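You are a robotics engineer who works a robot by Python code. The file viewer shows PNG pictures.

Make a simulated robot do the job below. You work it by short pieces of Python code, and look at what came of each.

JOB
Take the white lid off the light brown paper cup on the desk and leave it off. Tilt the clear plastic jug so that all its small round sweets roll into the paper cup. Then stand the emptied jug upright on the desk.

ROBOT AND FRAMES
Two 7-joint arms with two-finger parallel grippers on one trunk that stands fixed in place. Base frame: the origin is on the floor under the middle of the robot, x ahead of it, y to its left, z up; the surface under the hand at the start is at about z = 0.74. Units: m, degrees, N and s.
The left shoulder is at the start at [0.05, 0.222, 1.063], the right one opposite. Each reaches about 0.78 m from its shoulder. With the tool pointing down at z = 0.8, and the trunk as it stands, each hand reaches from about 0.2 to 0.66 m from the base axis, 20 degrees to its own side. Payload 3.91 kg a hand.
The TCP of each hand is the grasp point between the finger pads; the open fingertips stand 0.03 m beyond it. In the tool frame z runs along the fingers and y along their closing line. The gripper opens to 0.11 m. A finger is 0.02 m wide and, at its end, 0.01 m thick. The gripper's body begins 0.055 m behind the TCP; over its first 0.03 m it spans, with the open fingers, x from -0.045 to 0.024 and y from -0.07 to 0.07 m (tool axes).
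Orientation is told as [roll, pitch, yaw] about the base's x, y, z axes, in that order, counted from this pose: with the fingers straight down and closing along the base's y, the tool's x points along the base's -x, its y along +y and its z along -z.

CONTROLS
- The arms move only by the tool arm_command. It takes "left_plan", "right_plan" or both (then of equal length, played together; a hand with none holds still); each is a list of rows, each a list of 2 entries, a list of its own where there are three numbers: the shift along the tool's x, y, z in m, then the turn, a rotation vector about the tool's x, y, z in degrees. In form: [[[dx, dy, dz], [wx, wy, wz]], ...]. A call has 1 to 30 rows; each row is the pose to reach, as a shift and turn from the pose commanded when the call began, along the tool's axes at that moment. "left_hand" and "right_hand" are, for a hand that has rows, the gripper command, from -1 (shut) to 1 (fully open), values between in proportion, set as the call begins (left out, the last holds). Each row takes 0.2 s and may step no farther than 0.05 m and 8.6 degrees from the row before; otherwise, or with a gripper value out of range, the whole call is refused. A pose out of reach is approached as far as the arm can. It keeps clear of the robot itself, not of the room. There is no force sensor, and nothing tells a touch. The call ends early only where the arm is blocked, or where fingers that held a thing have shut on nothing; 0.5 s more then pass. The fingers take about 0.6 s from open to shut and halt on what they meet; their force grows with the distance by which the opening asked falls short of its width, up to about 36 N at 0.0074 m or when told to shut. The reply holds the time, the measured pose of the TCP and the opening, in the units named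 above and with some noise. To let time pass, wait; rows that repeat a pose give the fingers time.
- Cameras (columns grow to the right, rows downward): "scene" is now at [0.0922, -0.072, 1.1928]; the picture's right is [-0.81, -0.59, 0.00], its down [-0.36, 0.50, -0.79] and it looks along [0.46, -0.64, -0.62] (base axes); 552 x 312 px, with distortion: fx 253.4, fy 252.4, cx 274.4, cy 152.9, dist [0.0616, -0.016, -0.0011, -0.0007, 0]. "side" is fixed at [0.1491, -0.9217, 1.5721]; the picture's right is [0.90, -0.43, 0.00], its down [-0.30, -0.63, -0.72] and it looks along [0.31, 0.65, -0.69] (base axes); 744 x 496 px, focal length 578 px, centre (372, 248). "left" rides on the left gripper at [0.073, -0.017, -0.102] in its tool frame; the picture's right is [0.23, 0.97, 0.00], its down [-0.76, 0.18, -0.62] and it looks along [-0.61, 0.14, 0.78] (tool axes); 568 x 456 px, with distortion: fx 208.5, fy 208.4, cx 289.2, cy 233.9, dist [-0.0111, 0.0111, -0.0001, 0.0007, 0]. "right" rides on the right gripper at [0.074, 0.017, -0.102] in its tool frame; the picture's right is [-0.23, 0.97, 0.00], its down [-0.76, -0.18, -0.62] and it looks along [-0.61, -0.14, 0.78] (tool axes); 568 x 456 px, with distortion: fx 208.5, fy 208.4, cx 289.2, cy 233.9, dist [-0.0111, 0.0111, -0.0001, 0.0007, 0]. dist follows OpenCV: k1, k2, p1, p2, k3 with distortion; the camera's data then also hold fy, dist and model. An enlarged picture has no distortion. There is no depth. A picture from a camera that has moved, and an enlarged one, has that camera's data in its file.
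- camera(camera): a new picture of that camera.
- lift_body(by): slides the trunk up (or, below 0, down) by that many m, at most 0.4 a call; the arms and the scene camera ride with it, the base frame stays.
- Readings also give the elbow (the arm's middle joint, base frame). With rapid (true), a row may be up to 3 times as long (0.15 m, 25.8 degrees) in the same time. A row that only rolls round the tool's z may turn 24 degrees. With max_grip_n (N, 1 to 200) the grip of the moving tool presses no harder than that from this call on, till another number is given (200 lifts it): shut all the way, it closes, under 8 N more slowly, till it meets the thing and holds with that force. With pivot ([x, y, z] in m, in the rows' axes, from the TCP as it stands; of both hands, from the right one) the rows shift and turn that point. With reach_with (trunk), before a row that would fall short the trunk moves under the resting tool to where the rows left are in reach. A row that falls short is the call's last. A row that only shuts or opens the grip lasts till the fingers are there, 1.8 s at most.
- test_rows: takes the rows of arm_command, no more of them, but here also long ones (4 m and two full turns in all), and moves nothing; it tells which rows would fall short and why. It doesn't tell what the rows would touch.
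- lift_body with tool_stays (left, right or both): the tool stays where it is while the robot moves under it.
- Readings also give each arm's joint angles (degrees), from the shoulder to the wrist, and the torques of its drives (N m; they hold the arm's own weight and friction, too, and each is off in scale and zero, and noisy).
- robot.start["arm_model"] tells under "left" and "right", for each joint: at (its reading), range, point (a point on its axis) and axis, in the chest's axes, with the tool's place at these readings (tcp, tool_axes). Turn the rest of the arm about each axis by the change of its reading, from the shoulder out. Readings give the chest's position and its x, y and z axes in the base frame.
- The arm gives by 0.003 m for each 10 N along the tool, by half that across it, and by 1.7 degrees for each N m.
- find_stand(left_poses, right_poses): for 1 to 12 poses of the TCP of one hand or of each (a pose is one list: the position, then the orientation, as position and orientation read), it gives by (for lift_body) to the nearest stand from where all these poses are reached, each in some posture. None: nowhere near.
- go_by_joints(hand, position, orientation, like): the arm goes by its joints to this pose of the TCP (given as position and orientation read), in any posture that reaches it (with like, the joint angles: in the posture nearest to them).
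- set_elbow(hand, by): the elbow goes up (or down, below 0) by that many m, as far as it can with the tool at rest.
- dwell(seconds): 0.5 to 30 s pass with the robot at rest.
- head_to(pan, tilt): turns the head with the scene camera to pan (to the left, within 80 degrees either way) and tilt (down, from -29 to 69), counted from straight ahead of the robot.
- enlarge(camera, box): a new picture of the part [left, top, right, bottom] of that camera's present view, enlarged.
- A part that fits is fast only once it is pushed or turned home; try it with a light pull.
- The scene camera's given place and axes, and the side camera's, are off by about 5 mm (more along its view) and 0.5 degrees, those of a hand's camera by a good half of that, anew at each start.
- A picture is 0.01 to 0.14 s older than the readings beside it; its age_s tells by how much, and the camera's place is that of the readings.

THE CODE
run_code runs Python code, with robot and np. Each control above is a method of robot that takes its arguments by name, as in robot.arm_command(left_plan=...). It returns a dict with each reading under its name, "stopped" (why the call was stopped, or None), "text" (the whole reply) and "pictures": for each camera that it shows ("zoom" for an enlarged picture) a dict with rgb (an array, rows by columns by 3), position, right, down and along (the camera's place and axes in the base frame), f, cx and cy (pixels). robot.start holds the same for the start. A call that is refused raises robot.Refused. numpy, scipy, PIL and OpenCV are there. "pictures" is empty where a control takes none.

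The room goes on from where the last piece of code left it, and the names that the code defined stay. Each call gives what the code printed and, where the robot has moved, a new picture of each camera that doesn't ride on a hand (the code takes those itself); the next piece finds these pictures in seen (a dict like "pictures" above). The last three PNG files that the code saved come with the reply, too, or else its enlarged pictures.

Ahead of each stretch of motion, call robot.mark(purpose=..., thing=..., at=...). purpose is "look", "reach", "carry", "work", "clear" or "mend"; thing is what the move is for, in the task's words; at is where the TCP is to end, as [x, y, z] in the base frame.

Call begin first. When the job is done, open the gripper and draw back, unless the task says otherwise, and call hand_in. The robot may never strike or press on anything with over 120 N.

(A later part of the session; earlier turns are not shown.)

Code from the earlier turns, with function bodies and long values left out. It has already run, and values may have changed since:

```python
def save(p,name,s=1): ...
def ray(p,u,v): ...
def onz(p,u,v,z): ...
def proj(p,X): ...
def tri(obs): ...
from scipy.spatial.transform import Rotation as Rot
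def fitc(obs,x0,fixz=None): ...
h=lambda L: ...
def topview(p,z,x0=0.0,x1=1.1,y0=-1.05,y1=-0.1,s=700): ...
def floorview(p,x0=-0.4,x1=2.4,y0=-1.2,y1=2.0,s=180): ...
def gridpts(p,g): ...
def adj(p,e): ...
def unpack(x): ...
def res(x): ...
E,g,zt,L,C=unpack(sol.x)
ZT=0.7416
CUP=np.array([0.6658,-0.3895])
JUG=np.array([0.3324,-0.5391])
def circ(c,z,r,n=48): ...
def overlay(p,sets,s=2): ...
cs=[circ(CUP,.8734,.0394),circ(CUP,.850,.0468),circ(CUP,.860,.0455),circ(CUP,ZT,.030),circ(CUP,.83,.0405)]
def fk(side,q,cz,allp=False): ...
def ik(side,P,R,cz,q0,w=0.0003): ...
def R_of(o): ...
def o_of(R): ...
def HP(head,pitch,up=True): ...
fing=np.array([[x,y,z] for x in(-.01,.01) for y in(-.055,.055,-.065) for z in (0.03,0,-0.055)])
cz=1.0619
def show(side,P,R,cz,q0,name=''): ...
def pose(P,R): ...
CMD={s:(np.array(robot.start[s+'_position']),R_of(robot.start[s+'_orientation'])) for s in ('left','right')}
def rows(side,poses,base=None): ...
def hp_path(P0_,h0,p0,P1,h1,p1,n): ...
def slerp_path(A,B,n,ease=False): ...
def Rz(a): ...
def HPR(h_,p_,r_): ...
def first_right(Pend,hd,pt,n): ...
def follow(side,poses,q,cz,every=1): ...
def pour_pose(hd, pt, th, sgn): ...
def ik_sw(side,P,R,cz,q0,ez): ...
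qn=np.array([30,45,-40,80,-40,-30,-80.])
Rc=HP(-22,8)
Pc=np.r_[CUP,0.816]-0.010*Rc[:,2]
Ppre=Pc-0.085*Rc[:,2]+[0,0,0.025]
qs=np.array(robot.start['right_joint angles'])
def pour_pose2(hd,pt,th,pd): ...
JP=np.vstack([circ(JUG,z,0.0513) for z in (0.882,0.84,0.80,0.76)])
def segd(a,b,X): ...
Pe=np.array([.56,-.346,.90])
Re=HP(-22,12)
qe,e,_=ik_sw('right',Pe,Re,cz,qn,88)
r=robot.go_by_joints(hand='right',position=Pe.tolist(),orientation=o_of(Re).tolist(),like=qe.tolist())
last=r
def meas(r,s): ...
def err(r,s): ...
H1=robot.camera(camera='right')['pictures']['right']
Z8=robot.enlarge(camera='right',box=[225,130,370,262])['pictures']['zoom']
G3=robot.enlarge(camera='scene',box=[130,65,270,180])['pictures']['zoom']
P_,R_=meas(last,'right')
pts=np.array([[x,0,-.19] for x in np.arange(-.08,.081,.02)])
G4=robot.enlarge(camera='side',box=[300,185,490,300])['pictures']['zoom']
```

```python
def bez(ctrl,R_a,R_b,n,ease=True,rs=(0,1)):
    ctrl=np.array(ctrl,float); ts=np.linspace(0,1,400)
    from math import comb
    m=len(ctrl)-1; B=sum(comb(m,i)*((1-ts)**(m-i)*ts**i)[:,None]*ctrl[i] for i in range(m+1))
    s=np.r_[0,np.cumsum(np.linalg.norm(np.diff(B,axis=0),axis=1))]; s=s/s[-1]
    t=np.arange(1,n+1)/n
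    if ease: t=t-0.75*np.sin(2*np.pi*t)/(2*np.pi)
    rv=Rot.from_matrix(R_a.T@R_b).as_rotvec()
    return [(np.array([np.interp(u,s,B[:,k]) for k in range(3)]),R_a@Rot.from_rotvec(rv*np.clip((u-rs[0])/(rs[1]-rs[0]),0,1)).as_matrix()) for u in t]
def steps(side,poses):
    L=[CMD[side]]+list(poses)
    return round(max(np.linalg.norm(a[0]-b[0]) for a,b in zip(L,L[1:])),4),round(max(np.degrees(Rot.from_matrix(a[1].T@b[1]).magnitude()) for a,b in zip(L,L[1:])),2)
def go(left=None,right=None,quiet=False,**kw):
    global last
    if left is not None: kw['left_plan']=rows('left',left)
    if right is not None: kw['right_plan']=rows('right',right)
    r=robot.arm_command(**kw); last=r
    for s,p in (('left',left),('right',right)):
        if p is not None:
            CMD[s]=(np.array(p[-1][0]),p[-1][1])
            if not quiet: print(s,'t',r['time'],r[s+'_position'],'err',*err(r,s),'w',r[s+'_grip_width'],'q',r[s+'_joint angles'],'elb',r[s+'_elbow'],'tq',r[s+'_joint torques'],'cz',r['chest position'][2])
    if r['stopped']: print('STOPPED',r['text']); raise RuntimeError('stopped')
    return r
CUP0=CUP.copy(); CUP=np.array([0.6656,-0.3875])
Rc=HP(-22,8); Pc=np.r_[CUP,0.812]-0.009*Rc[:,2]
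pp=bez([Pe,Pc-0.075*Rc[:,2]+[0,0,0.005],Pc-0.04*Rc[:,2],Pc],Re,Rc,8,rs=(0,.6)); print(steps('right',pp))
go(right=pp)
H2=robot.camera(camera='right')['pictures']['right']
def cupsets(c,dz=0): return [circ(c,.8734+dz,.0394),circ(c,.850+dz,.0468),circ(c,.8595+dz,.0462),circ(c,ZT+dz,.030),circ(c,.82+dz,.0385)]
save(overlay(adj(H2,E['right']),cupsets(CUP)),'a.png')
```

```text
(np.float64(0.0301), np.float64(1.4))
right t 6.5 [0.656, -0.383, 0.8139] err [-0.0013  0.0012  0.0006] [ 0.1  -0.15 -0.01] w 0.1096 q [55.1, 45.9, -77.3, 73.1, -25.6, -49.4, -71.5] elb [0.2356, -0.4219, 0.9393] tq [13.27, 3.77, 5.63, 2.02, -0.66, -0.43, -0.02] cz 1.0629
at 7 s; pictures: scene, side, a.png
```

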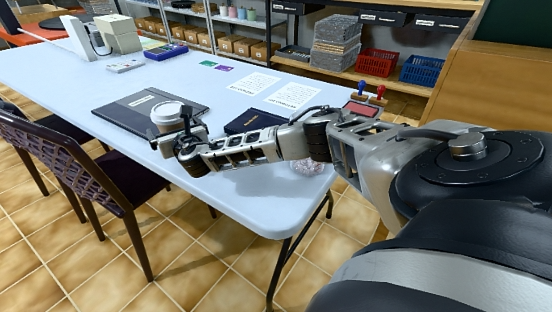

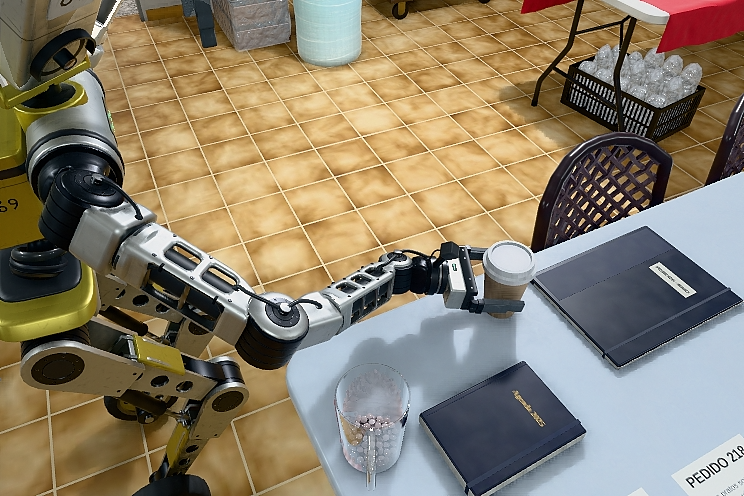

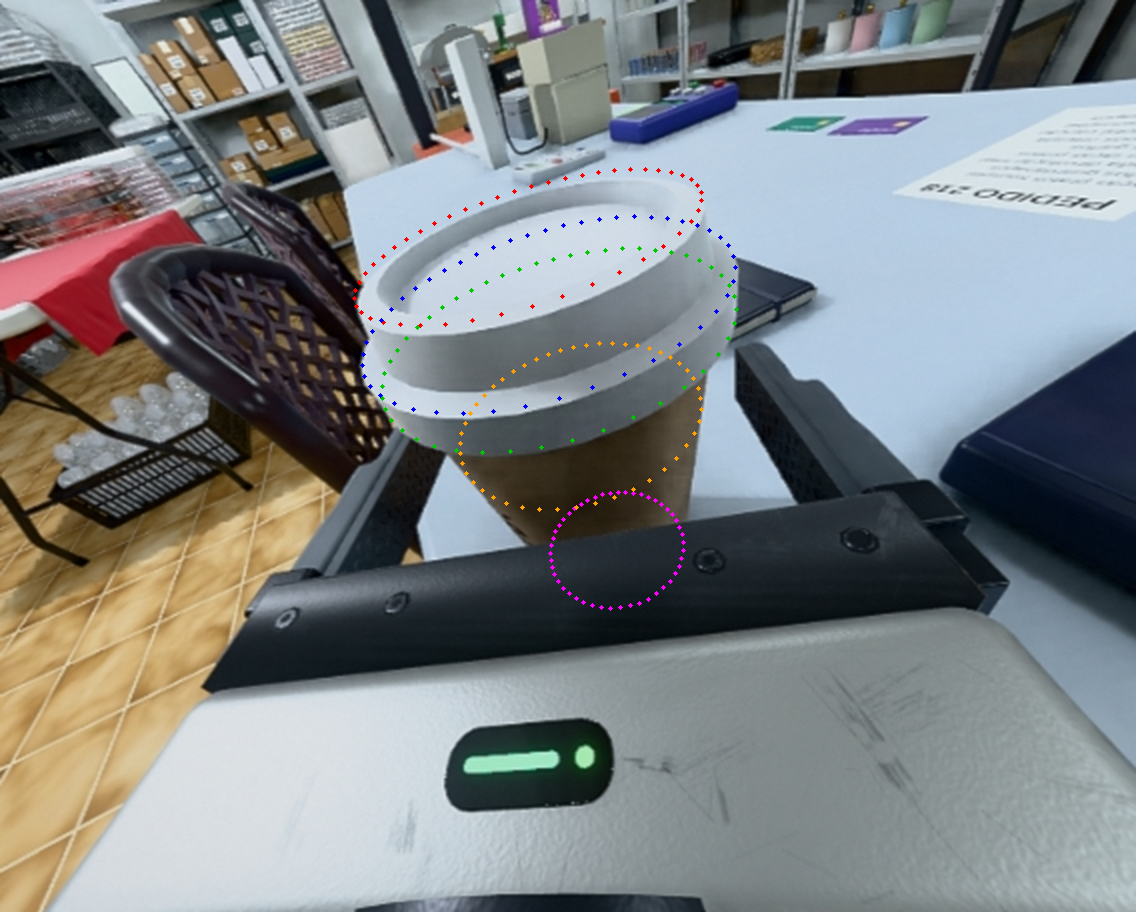

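```python
go(right=[CMD['right']],right_hand=-1,max_grip_n=14)
Pc_meas,Rc_meas=meas(last,'right')
H3=robot.camera(camera='right')['pictures']['right']
save(overlay(adj(H3,E['right']),cupsets(CUP)),'a.png')
MC=np.array([0.52,-0.27]); DZ=0.075
Rm=HP(18,8); Pm=np.r_[MC,0.812+DZ]-0.009*Rm[:,2]
Rl=HP(-78,18); Pl=np.r_[MC,0.850+DZ+0.0135]-0.016*Rl[:,2]
Plpre=Pl-0.06*Rl[:,2]+[0,0,0.03]
N=24
pl=bez([CMD['left'][0],[.40,-.08,1.14],Plpre-0.05*Rl[:,2]+[0,0,.03],Plpre],CMD['left'][1],Rl,N,ease=False)
print(steps('left',pl))
follow('left',pl,np.array(last['left_joint angles']),cz,4)
Rd=HP(-78,18); Pd=np.r_[.38,-.37,ZT+0.0135+0.07]-0.016*Rd[:,2]
print(robot.test_rows(left_plan=rows('left',pl+[(Pl,Rl),(Pl+[0,0,.03],Rl),(Plpre,Rl),(Pd+[0,0,.05],Rd),(Pd,Rd)]))['text'])
```

```text
right t 8.5 [0.6559, -0.3828, 0.8142] err [-0.0014  0.0014  0.0009] [ 0.1  -0.15  0.09] w 0.0774 q [55.1, 45.9, -77.3, 73.2, -25.5, -49.4, -71.6] elb [0.2356, -0.4219, 0.9393] tq [12.84, 3.52, 5.52, 1.94, -0.75, -0.44, 0.02] cz 1.0629
(np.float64(0.0155), np.float64(4.94))
3 [129.   5. -78.  72. -45. 104. -84.] 0.0 0.0 elb [0.28  0.231 1.252] wr [ 0.349 -0.019  1.378]
7 [121.   9. -81.  73. -46.  90. -76.] 0.0 0.0 elb [0.304 0.248 1.216] wr [0.405 0.    1.325]
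11 [113.  11. -83.  75. -46.  75. -67.] 0.0 0.0 elb [0.322 0.261 1.178] wr [0.446 0.014 1.263]
15 [105.  12. -86.  76. -48.  57. -59.] 0.0 0.0 elb [0.335 0.267 1.138] wr [0.47  0.018 1.194]
19 [ 98.  11. -89.  77. -50.  38. -49.] 0.0 0.0 elb [0.343 0.262 1.101] wr [0.479 0.008 1.122]
23 [ 94.   7. -97.  77. -51.  15. -36.] 0.0 0.0 elb [0.347 0.239 1.078] wr [ 0.467 -0.023  1.051]
left hand would fall short: row 28, 29 (row 28: the arm would meet the other arm; short by 0.082 m and 0.0 degrees; the last pose is in reach with the trunk moved by -0.15 m; with reach_with the robot looks for a place from which the rows are in reach)
at 9 s; pictures: scene, side, a.png
```

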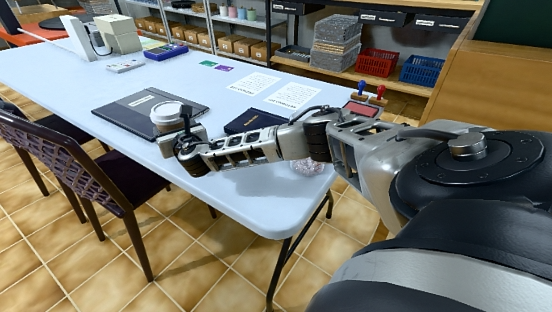

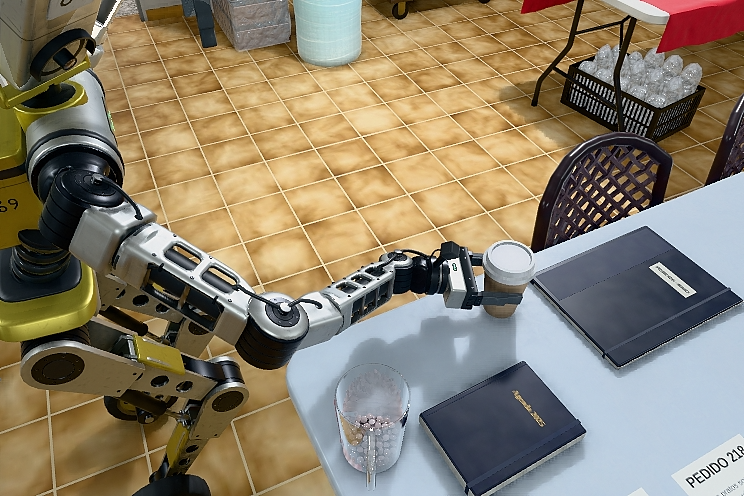

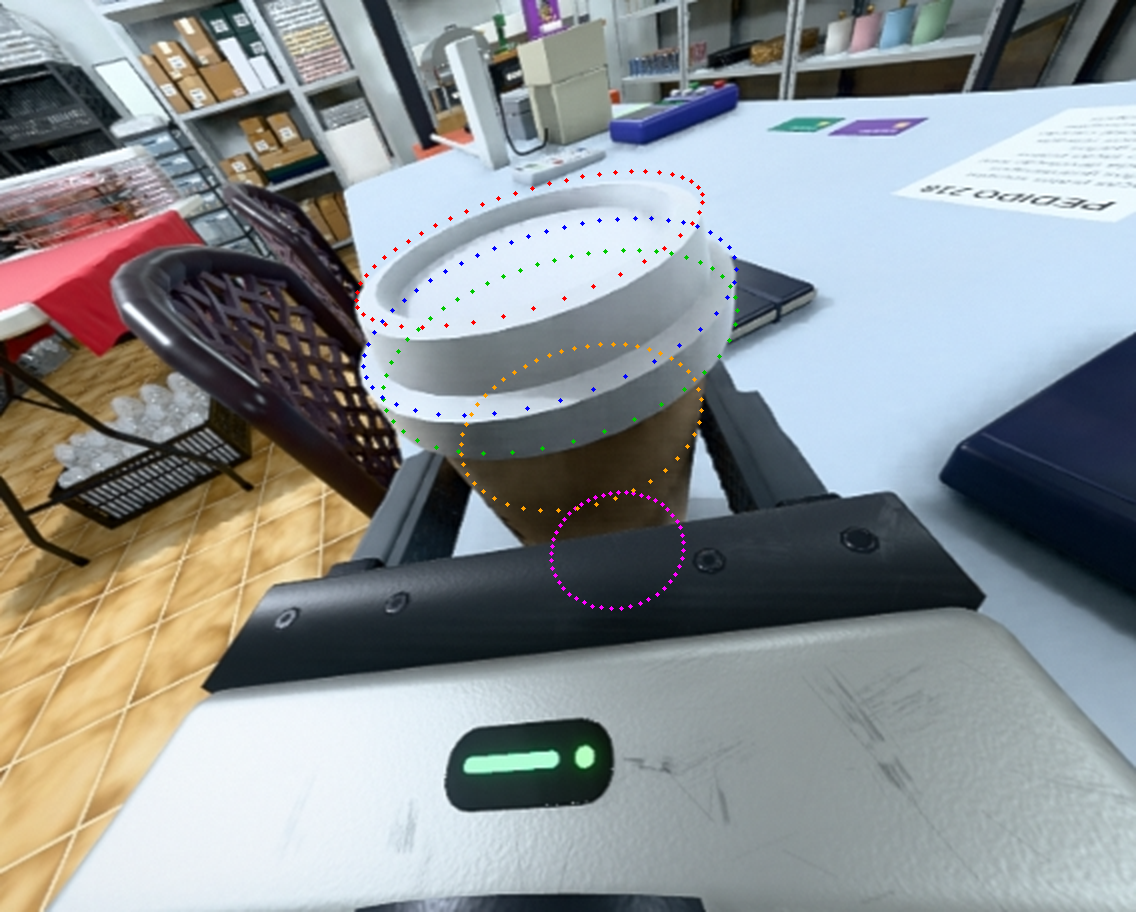

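```python
N=22
def ease_pts(ctrl,Ra,Rb,n,k=0.5,rs=(0,1)):
    dense=bez(ctrl,Ra,Rb,600,ease=False,rs=rs); t=np.arange(1,n+1)/n; t=t-k*np.sin(2*np.pi*t)/(2*np.pi)
    return [dense[max(0,int(round(u*600))-1)] for u in t]
pl=ease_pts([CMD['left'][0],[.40,-.08,1.14],Plpre-0.05*Rl[:,2]+[0,0,.03],Plpre],CMD['left'][1],Rl,N)
pr=ease_pts([Pc,Pc+[0,0,.07],Pm+[.05,-.05,0],Pm],Rc,Rm,N,rs=(0.08,1))
print(steps('left',pl),steps('right',pr))
t=robot.test_rows(left_plan=rows('left',pl+[(Pl,Rl),(Pl+[0,0,.03],Rl)]),right_plan=rows('right',pr+[pr[-1]]*2))['text']; print(t)
if t.startswith('every'):
    robot.mark(purpose='carry',thing='paper cup',at=Pm.round(3).tolist())
    go(left=pl,right=pr)
    H4=robot.camera(camera='right')['pictures']['right'];H5=robot.camera(camera='left')['pictures']['left']
    save(overlay(adj(H4,E['right']),cupsets(MC,DZ)),'a.png');save(overlay(adj(H5,E['left']),cupsets(MC,DZ)),'b.png')
```

```text
(np.float64(0.0254), np.float64(8.11)) (np.float64(0.0149), np.float64(2.97))
every row is in reach
left t 13.4 [0.5043, -0.198, 0.991] err [-0.0007  0.0013 -0.001 ] [-0.02  0.09 -0.09] w 0.1099 q [94.1, 7.1, -98.2, 77.1, -48.5, 14.3, -37.5] elb [0.3478, 0.24, 1.0804] tq [14.2, -0.5, 6.02, 0.05, 0.09, -0.77, 0.02] cz 1.0628
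right t 13.4 [0.5111, -0.2723, 0.8887] err [-0.0004  0.0005  0.0004] [-0.25  0.13  0.21] w 0.0774 q [51.0, 76.1, -77.2, 117.8, -37.8, -26.7, -66.9] elb [0.1239, -0.5065, 1.009] tq [7.38, 4.44, 5.77, 1.88, -0.59, -0.65, 0.07] cz 1.0628
at 13 s; pictures: scene, side, a.png, b.png
```

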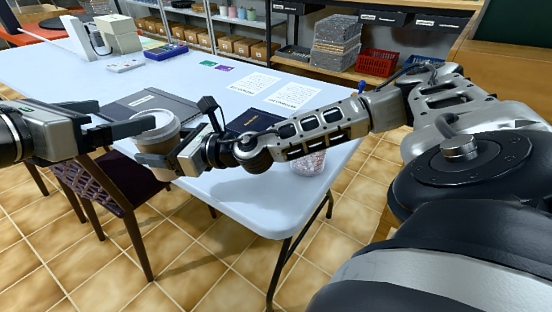

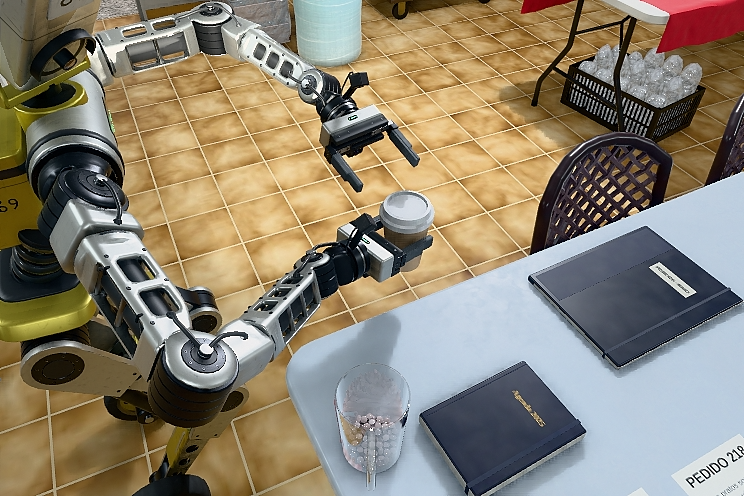

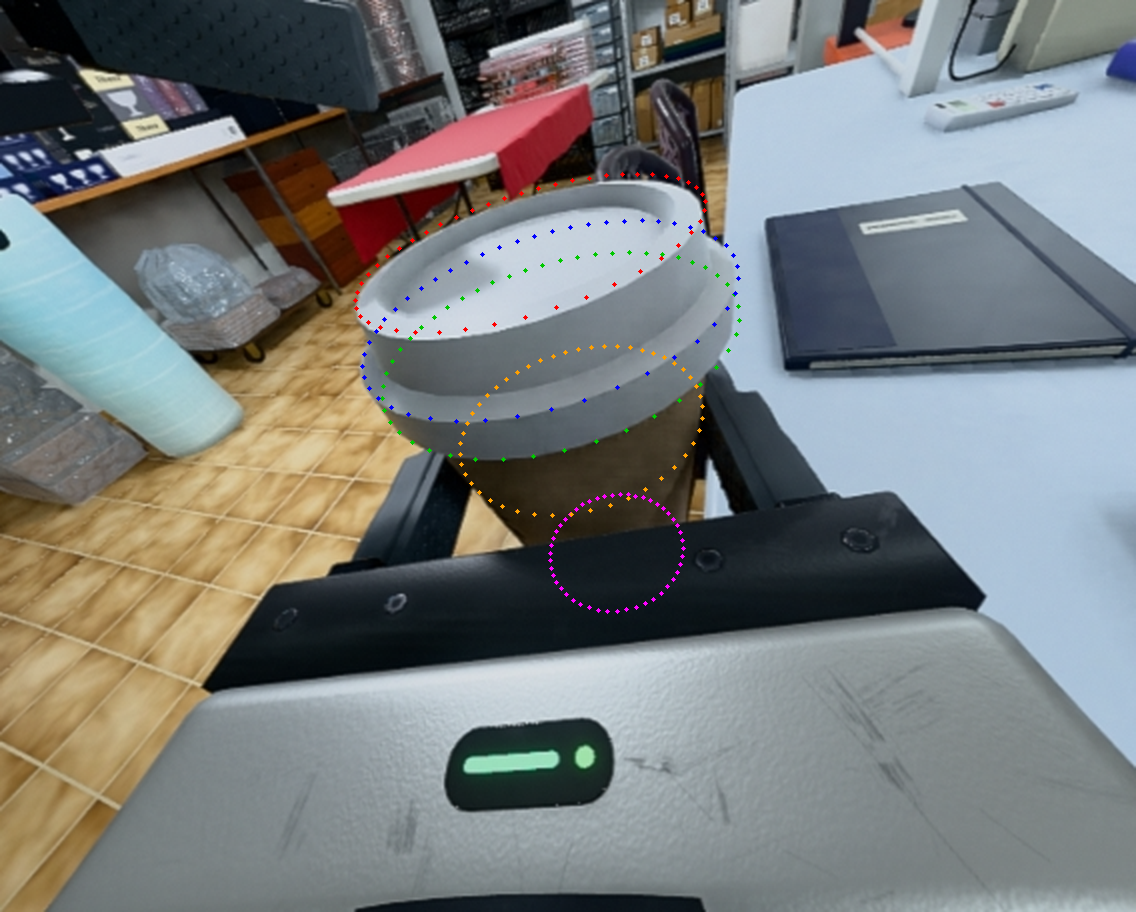

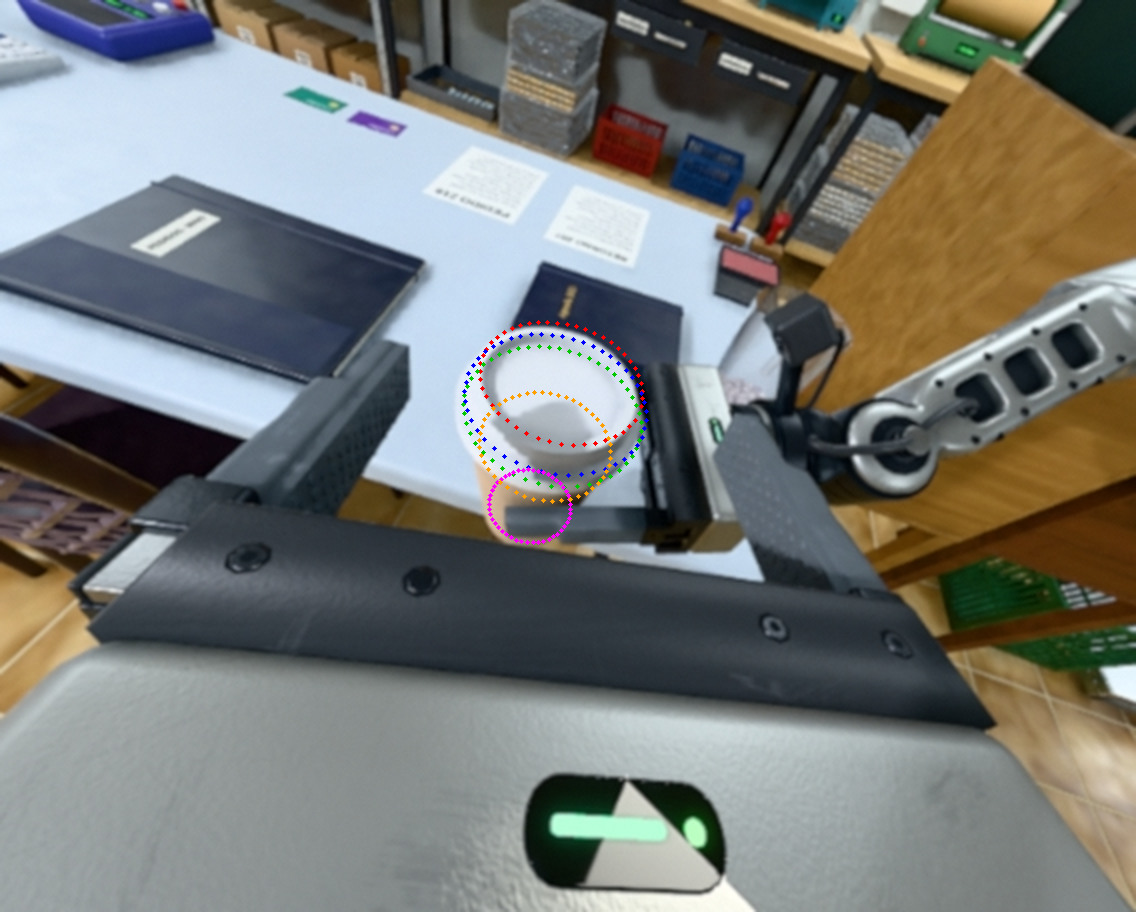

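```python
tips=lambda w: np.array([[x,y,0.03] for x in(-.01,.01) for y in(-w/2,w/2)])
def tipsW(s):
    P,R=meas(last,s); return P+tips(last[s+'_grip_width'])@R.T
def zoom(cam,box): return adj(robot.enlarge(camera=cam,box=box)['pictures']['zoom'],E[cam])
Y1=zoom('side',[315,115,475,285]);Y2=zoom('left',[180,140,390,290]);Y3=zoom('scene',[70,90,230,190])
for Y,n in ((Y1,'a'),(Y2,'b'),(Y3,'c')): save(overlay(Y,cupsets(MC,DZ)[:4]+[tipsW('left'),tipsW('right')]),n+'.png')
```

```text
at 13 s; pictures: a.png, b.png, c.png
```

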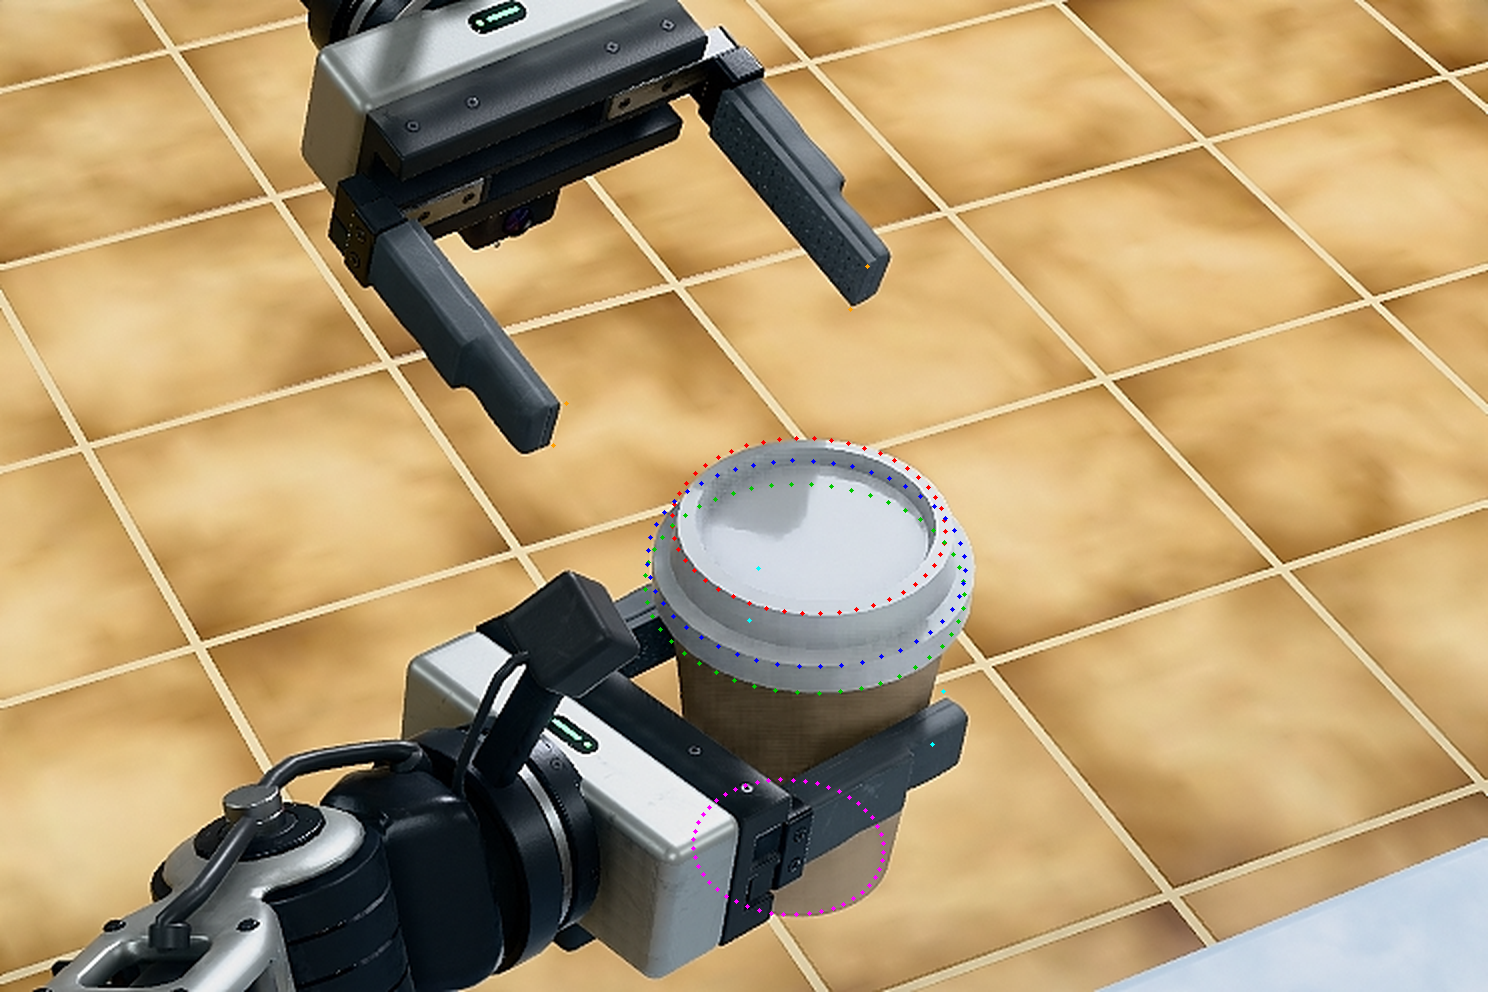

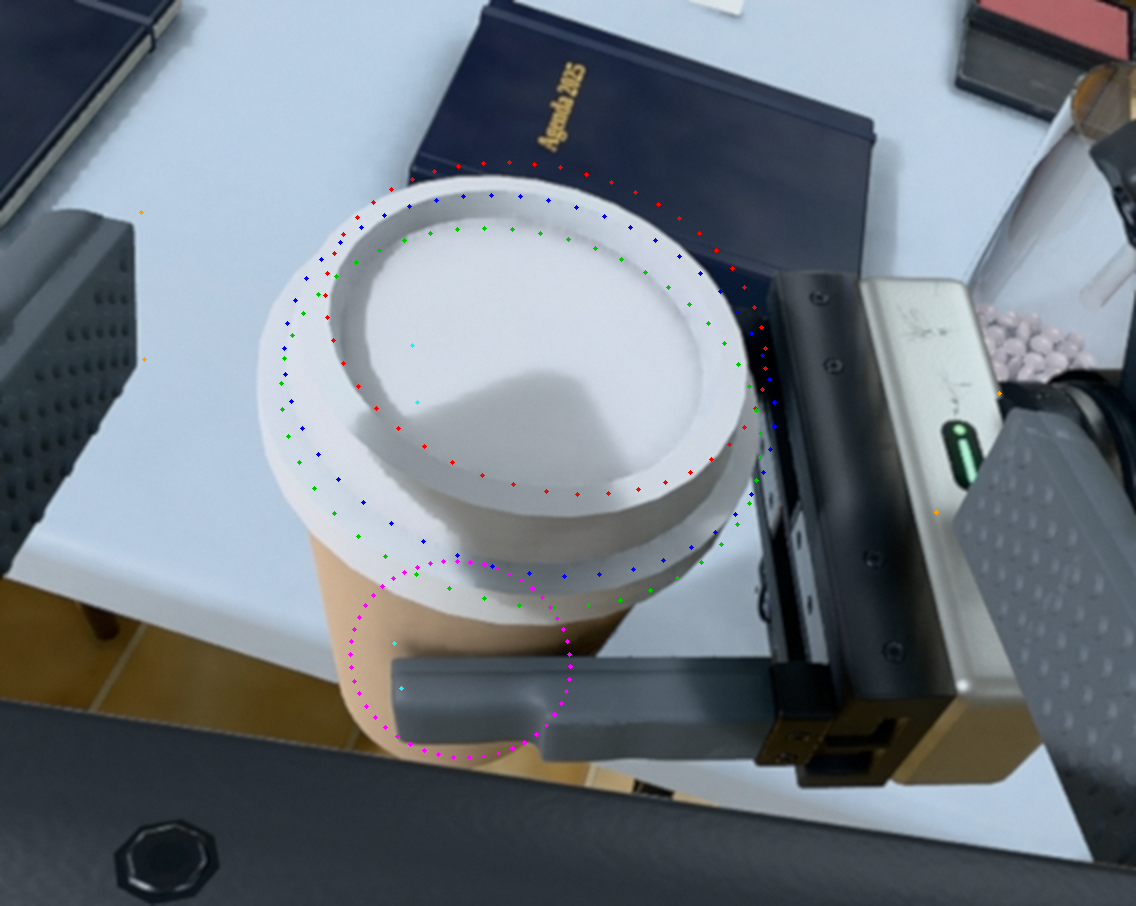

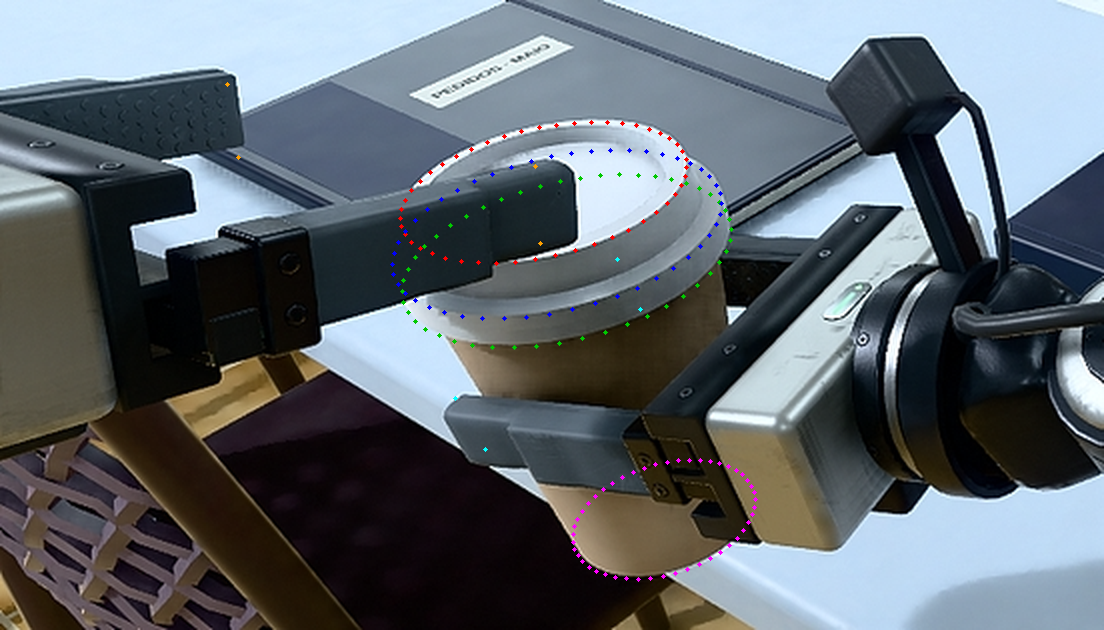

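```python
LC=MC+[0.0025,0.0]
Pl=np.r_[LC,0.850+DZ+0.0135]-0.016*Rl[:,2]
robot.mark(purpose='reach',thing='white lid',at=Pl.round(3).tolist())
pl=ease_pts([Plpre,Pl-0.03*Rl[:,2]+[0,0,.006],Pl],Rl,Rl,6,k=0.7)
go(left=pl)
Y1=zoom('side',[325,150,475,285]);Y2=adj(robot.camera(camera='left')['pictures']['left'],E['left']);Y3=adj(robot.camera(camera='right')['pictures']['right'],E['right'])
for Y,n in ((Y1,'a'),(Y2,'b'),(Y3,'c')): save(overlay(Y,cupsets(LC,DZ)[:3]+[tipsW('left')]),n+'.png')
```

```text
left t 15.1 [0.5173, -0.2566, 0.943] err [-0.002  -0.0015 -0.0004] [ 0.09  0.05 -0.2 ] w 0.1099 q [83.8, -5.7, -93.3, 59.1, -49.9, 18.0, -46.6] elb [0.3422, 0.1711, 1.0281] tq [14.54, -1.6, 5.54, 0.66, 0.2, -0.52, -0.03] cz 1.0628
at 15 s; pictures: scene, side, a.png, b.png, c.png
```

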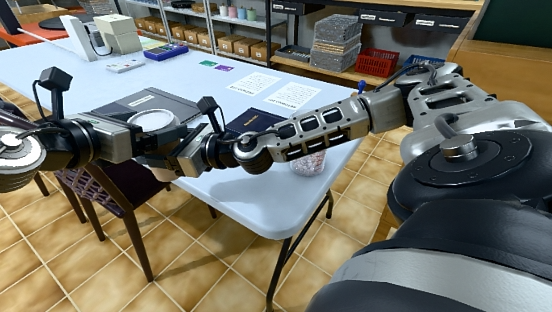

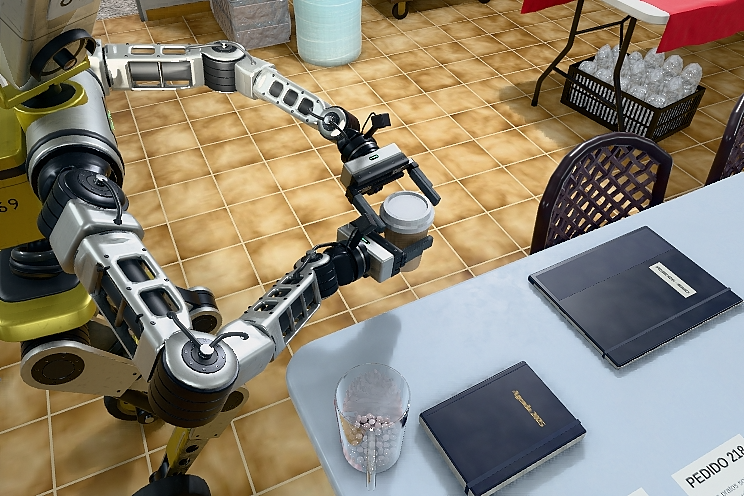

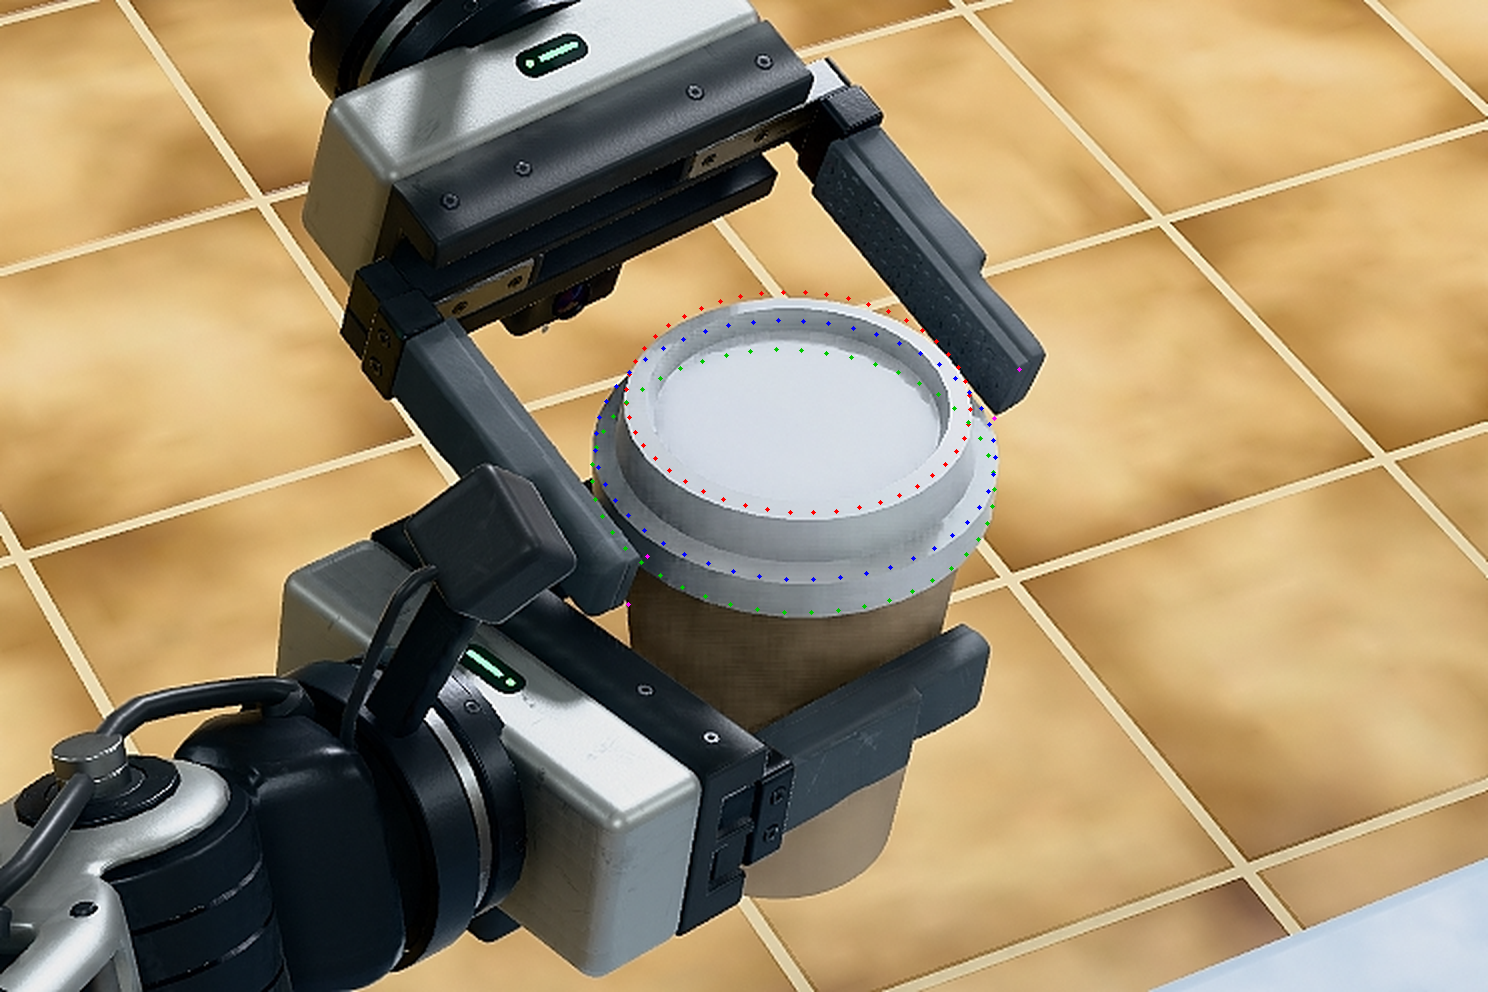

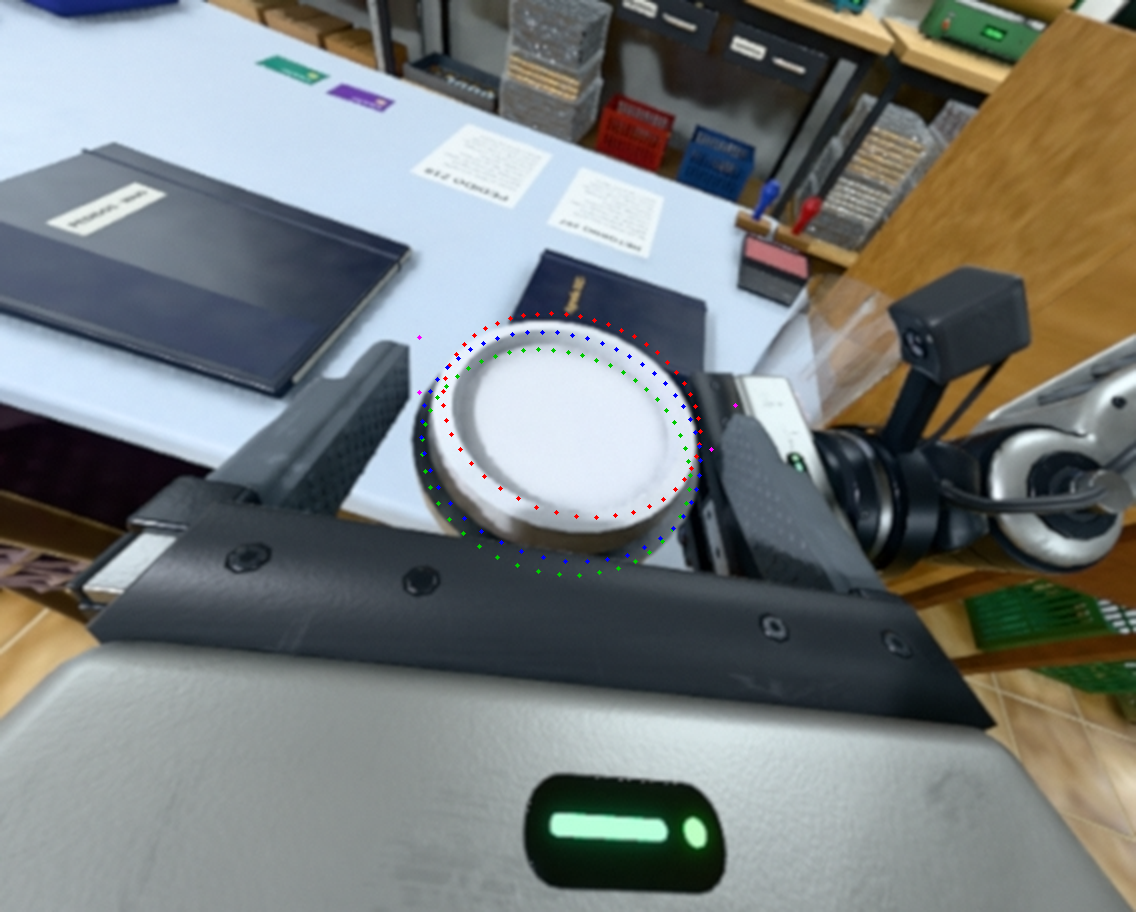

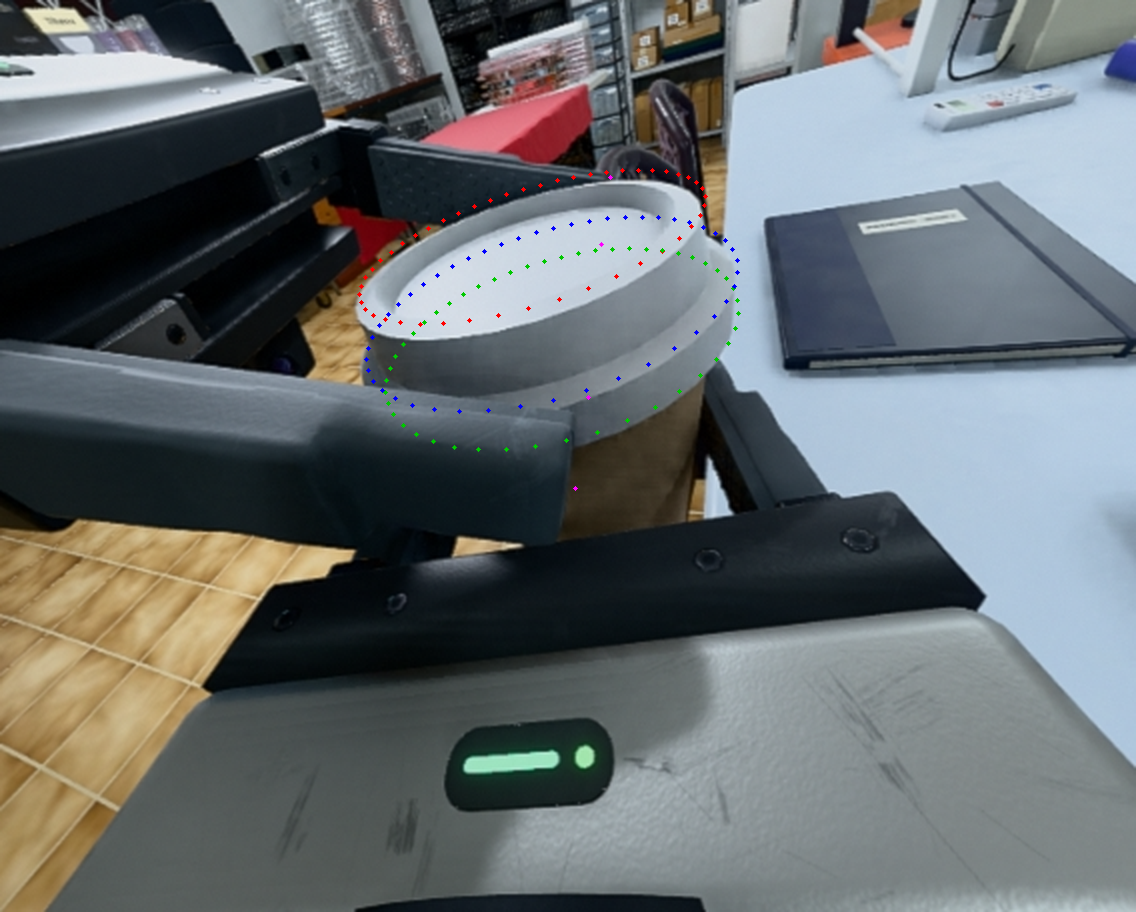

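```python
Pl2=Pl+[0.0018,0.0004,-0.0012]
go(left=[(Pl2,Rl)]*4,left_hand=-1,max_grip_n=14)
print(last['right_grip_width'],err(last,'right'),last['right_joint torques'])
Y2=adj(robot.camera(camera='left')['pictures']['left'],E['left']);Y3=adj(robot.camera(camera='right')['pictures']['right'],E['right'])
for Y,n in ((Y2,'b'),(Y3,'c')): save(overlay(Y,cupsets(LC,DZ)[:3]+[tipsW('left')]),n+'.png')
```

```text
left t 16.3 [0.5201, -0.2548, 0.9427] err [-0.001  -0.0001  0.0005] [ 0.1   0.02 -0.3 ] w 0.091 q [83.3, -6.0, -92.5, 58.0, -49.9, 18.8, -47.6] elb [0.3407, 0.1702, 1.0281] tq [13.88, -1.33, 5.28, 0.68, 0.13, -0.69, -0.01] cz 1.0628
0.0774 (array([-0.    ,  0.0001,  0.    ]), array([-0.22,  0.03, -0.09])) [8.33, 4.31, 5.79, 2.03, -0.47, -0.53, 0.0]
at 16 s; pictures: scene, side, b.png, c.png
```

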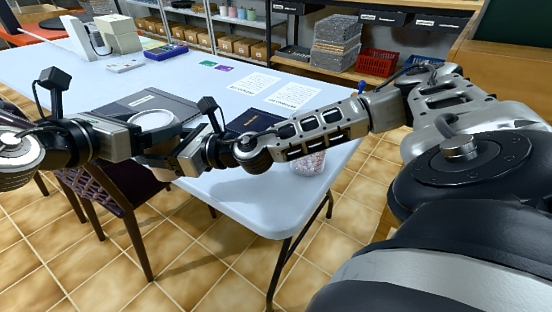

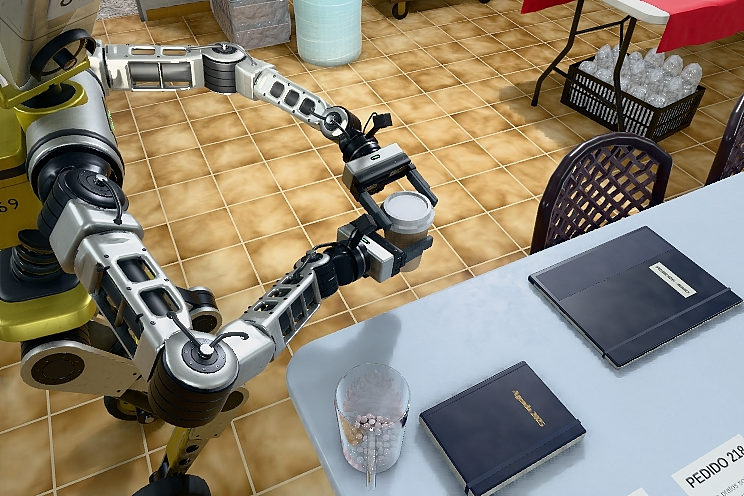

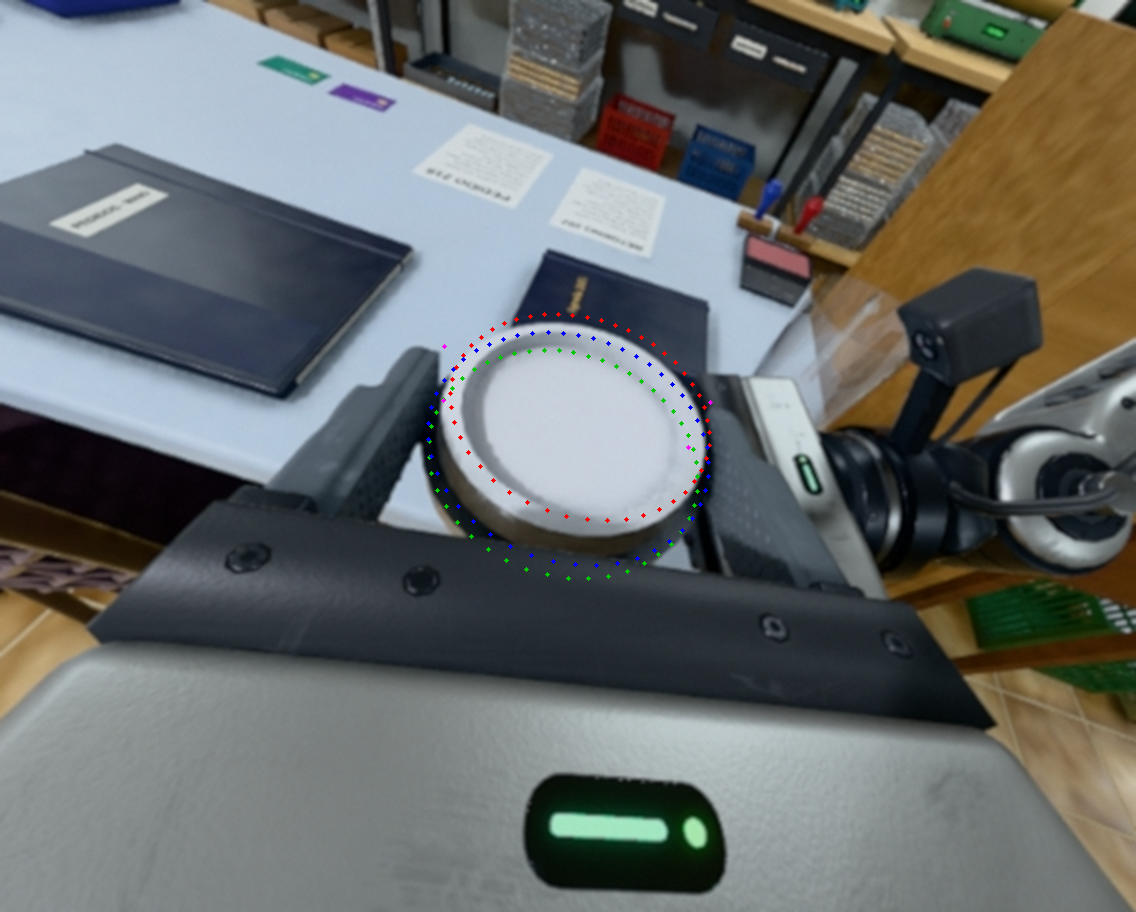

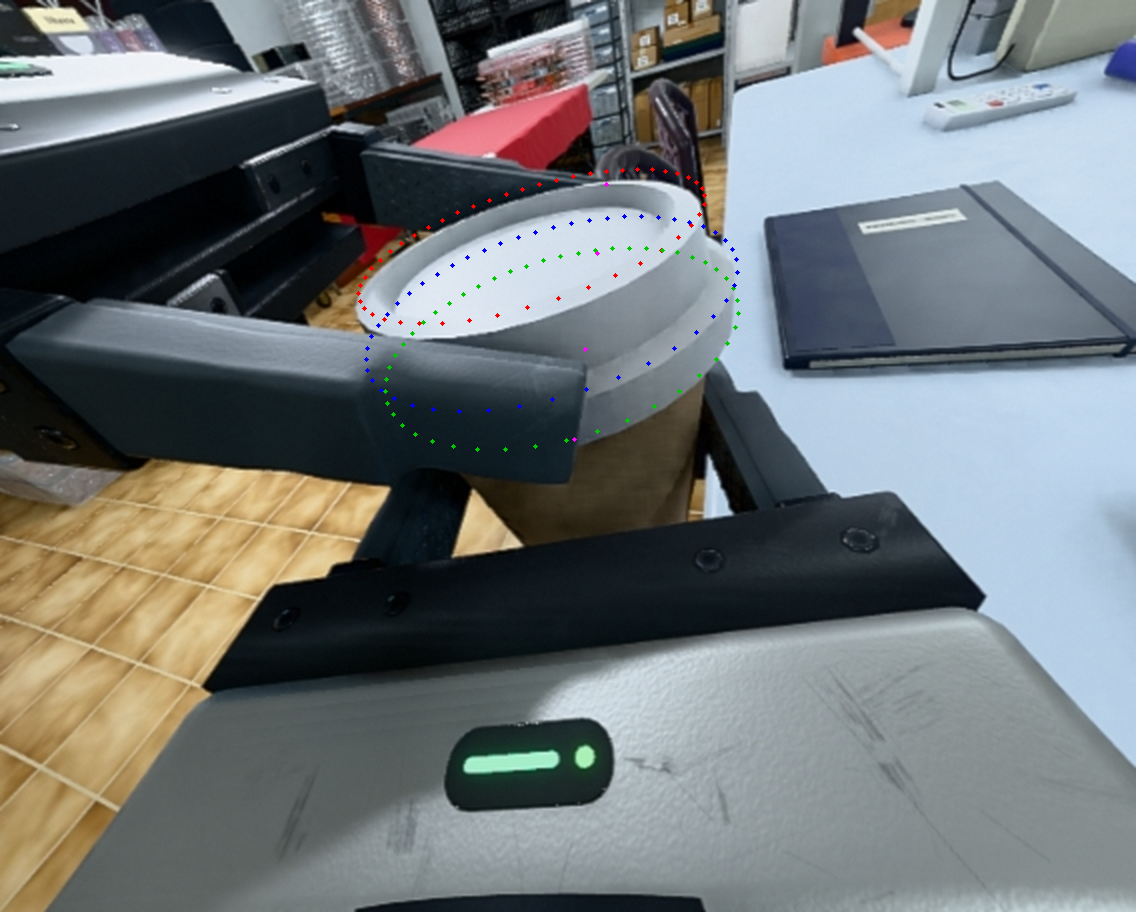

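```python
robot.mark(purpose='work',thing='white lid',at=(Pl2+[0,0,.016]).round(3).tolist())
go(left=[(Pl2+[0,0,z],Rl) for z in (.0015,.0035,.006,.009,.0125,.016)])
print(last['right_grip_width'],err(last,'right'),last['right_joint torques'])
Y1=zoom('side',[325,150,475,285]);Y2=adj(robot.camera(camera='left')['pictures']['left'],E['left']);Y3=adj(robot.camera(camera='right')['pictures']['right'],E['right'])
for Y,n in ((Y1,'a'),(Y2,'b'),(Y3,'c')): save(Y,n+'.png',2)
```

```text
left t 17.8 [0.5198, -0.2543, 0.958] err [-0.0013  0.0004 -0.0002] [ 0.1   0.02 -0.2 ] w 0.0905 q [85.8, -5.6, -93.1, 59.1, -49.6, 18.9, -45.2] elb [0.3428, 0.1734, 1.042] tq [14.21, -0.59, 5.18, 0.83, 0.17, -0.55, 0.02] cz 1.0628
0.0774 (array([-0.0001,  0.0002,  0.0001]), array([-0.2 ,  0.04,  0.01])) [8.05, 4.43, 6.08, 2.25, -0.48, -0.53, 0.01]
at 18 s; pictures: scene, side, a.png, b.png, c.png
```

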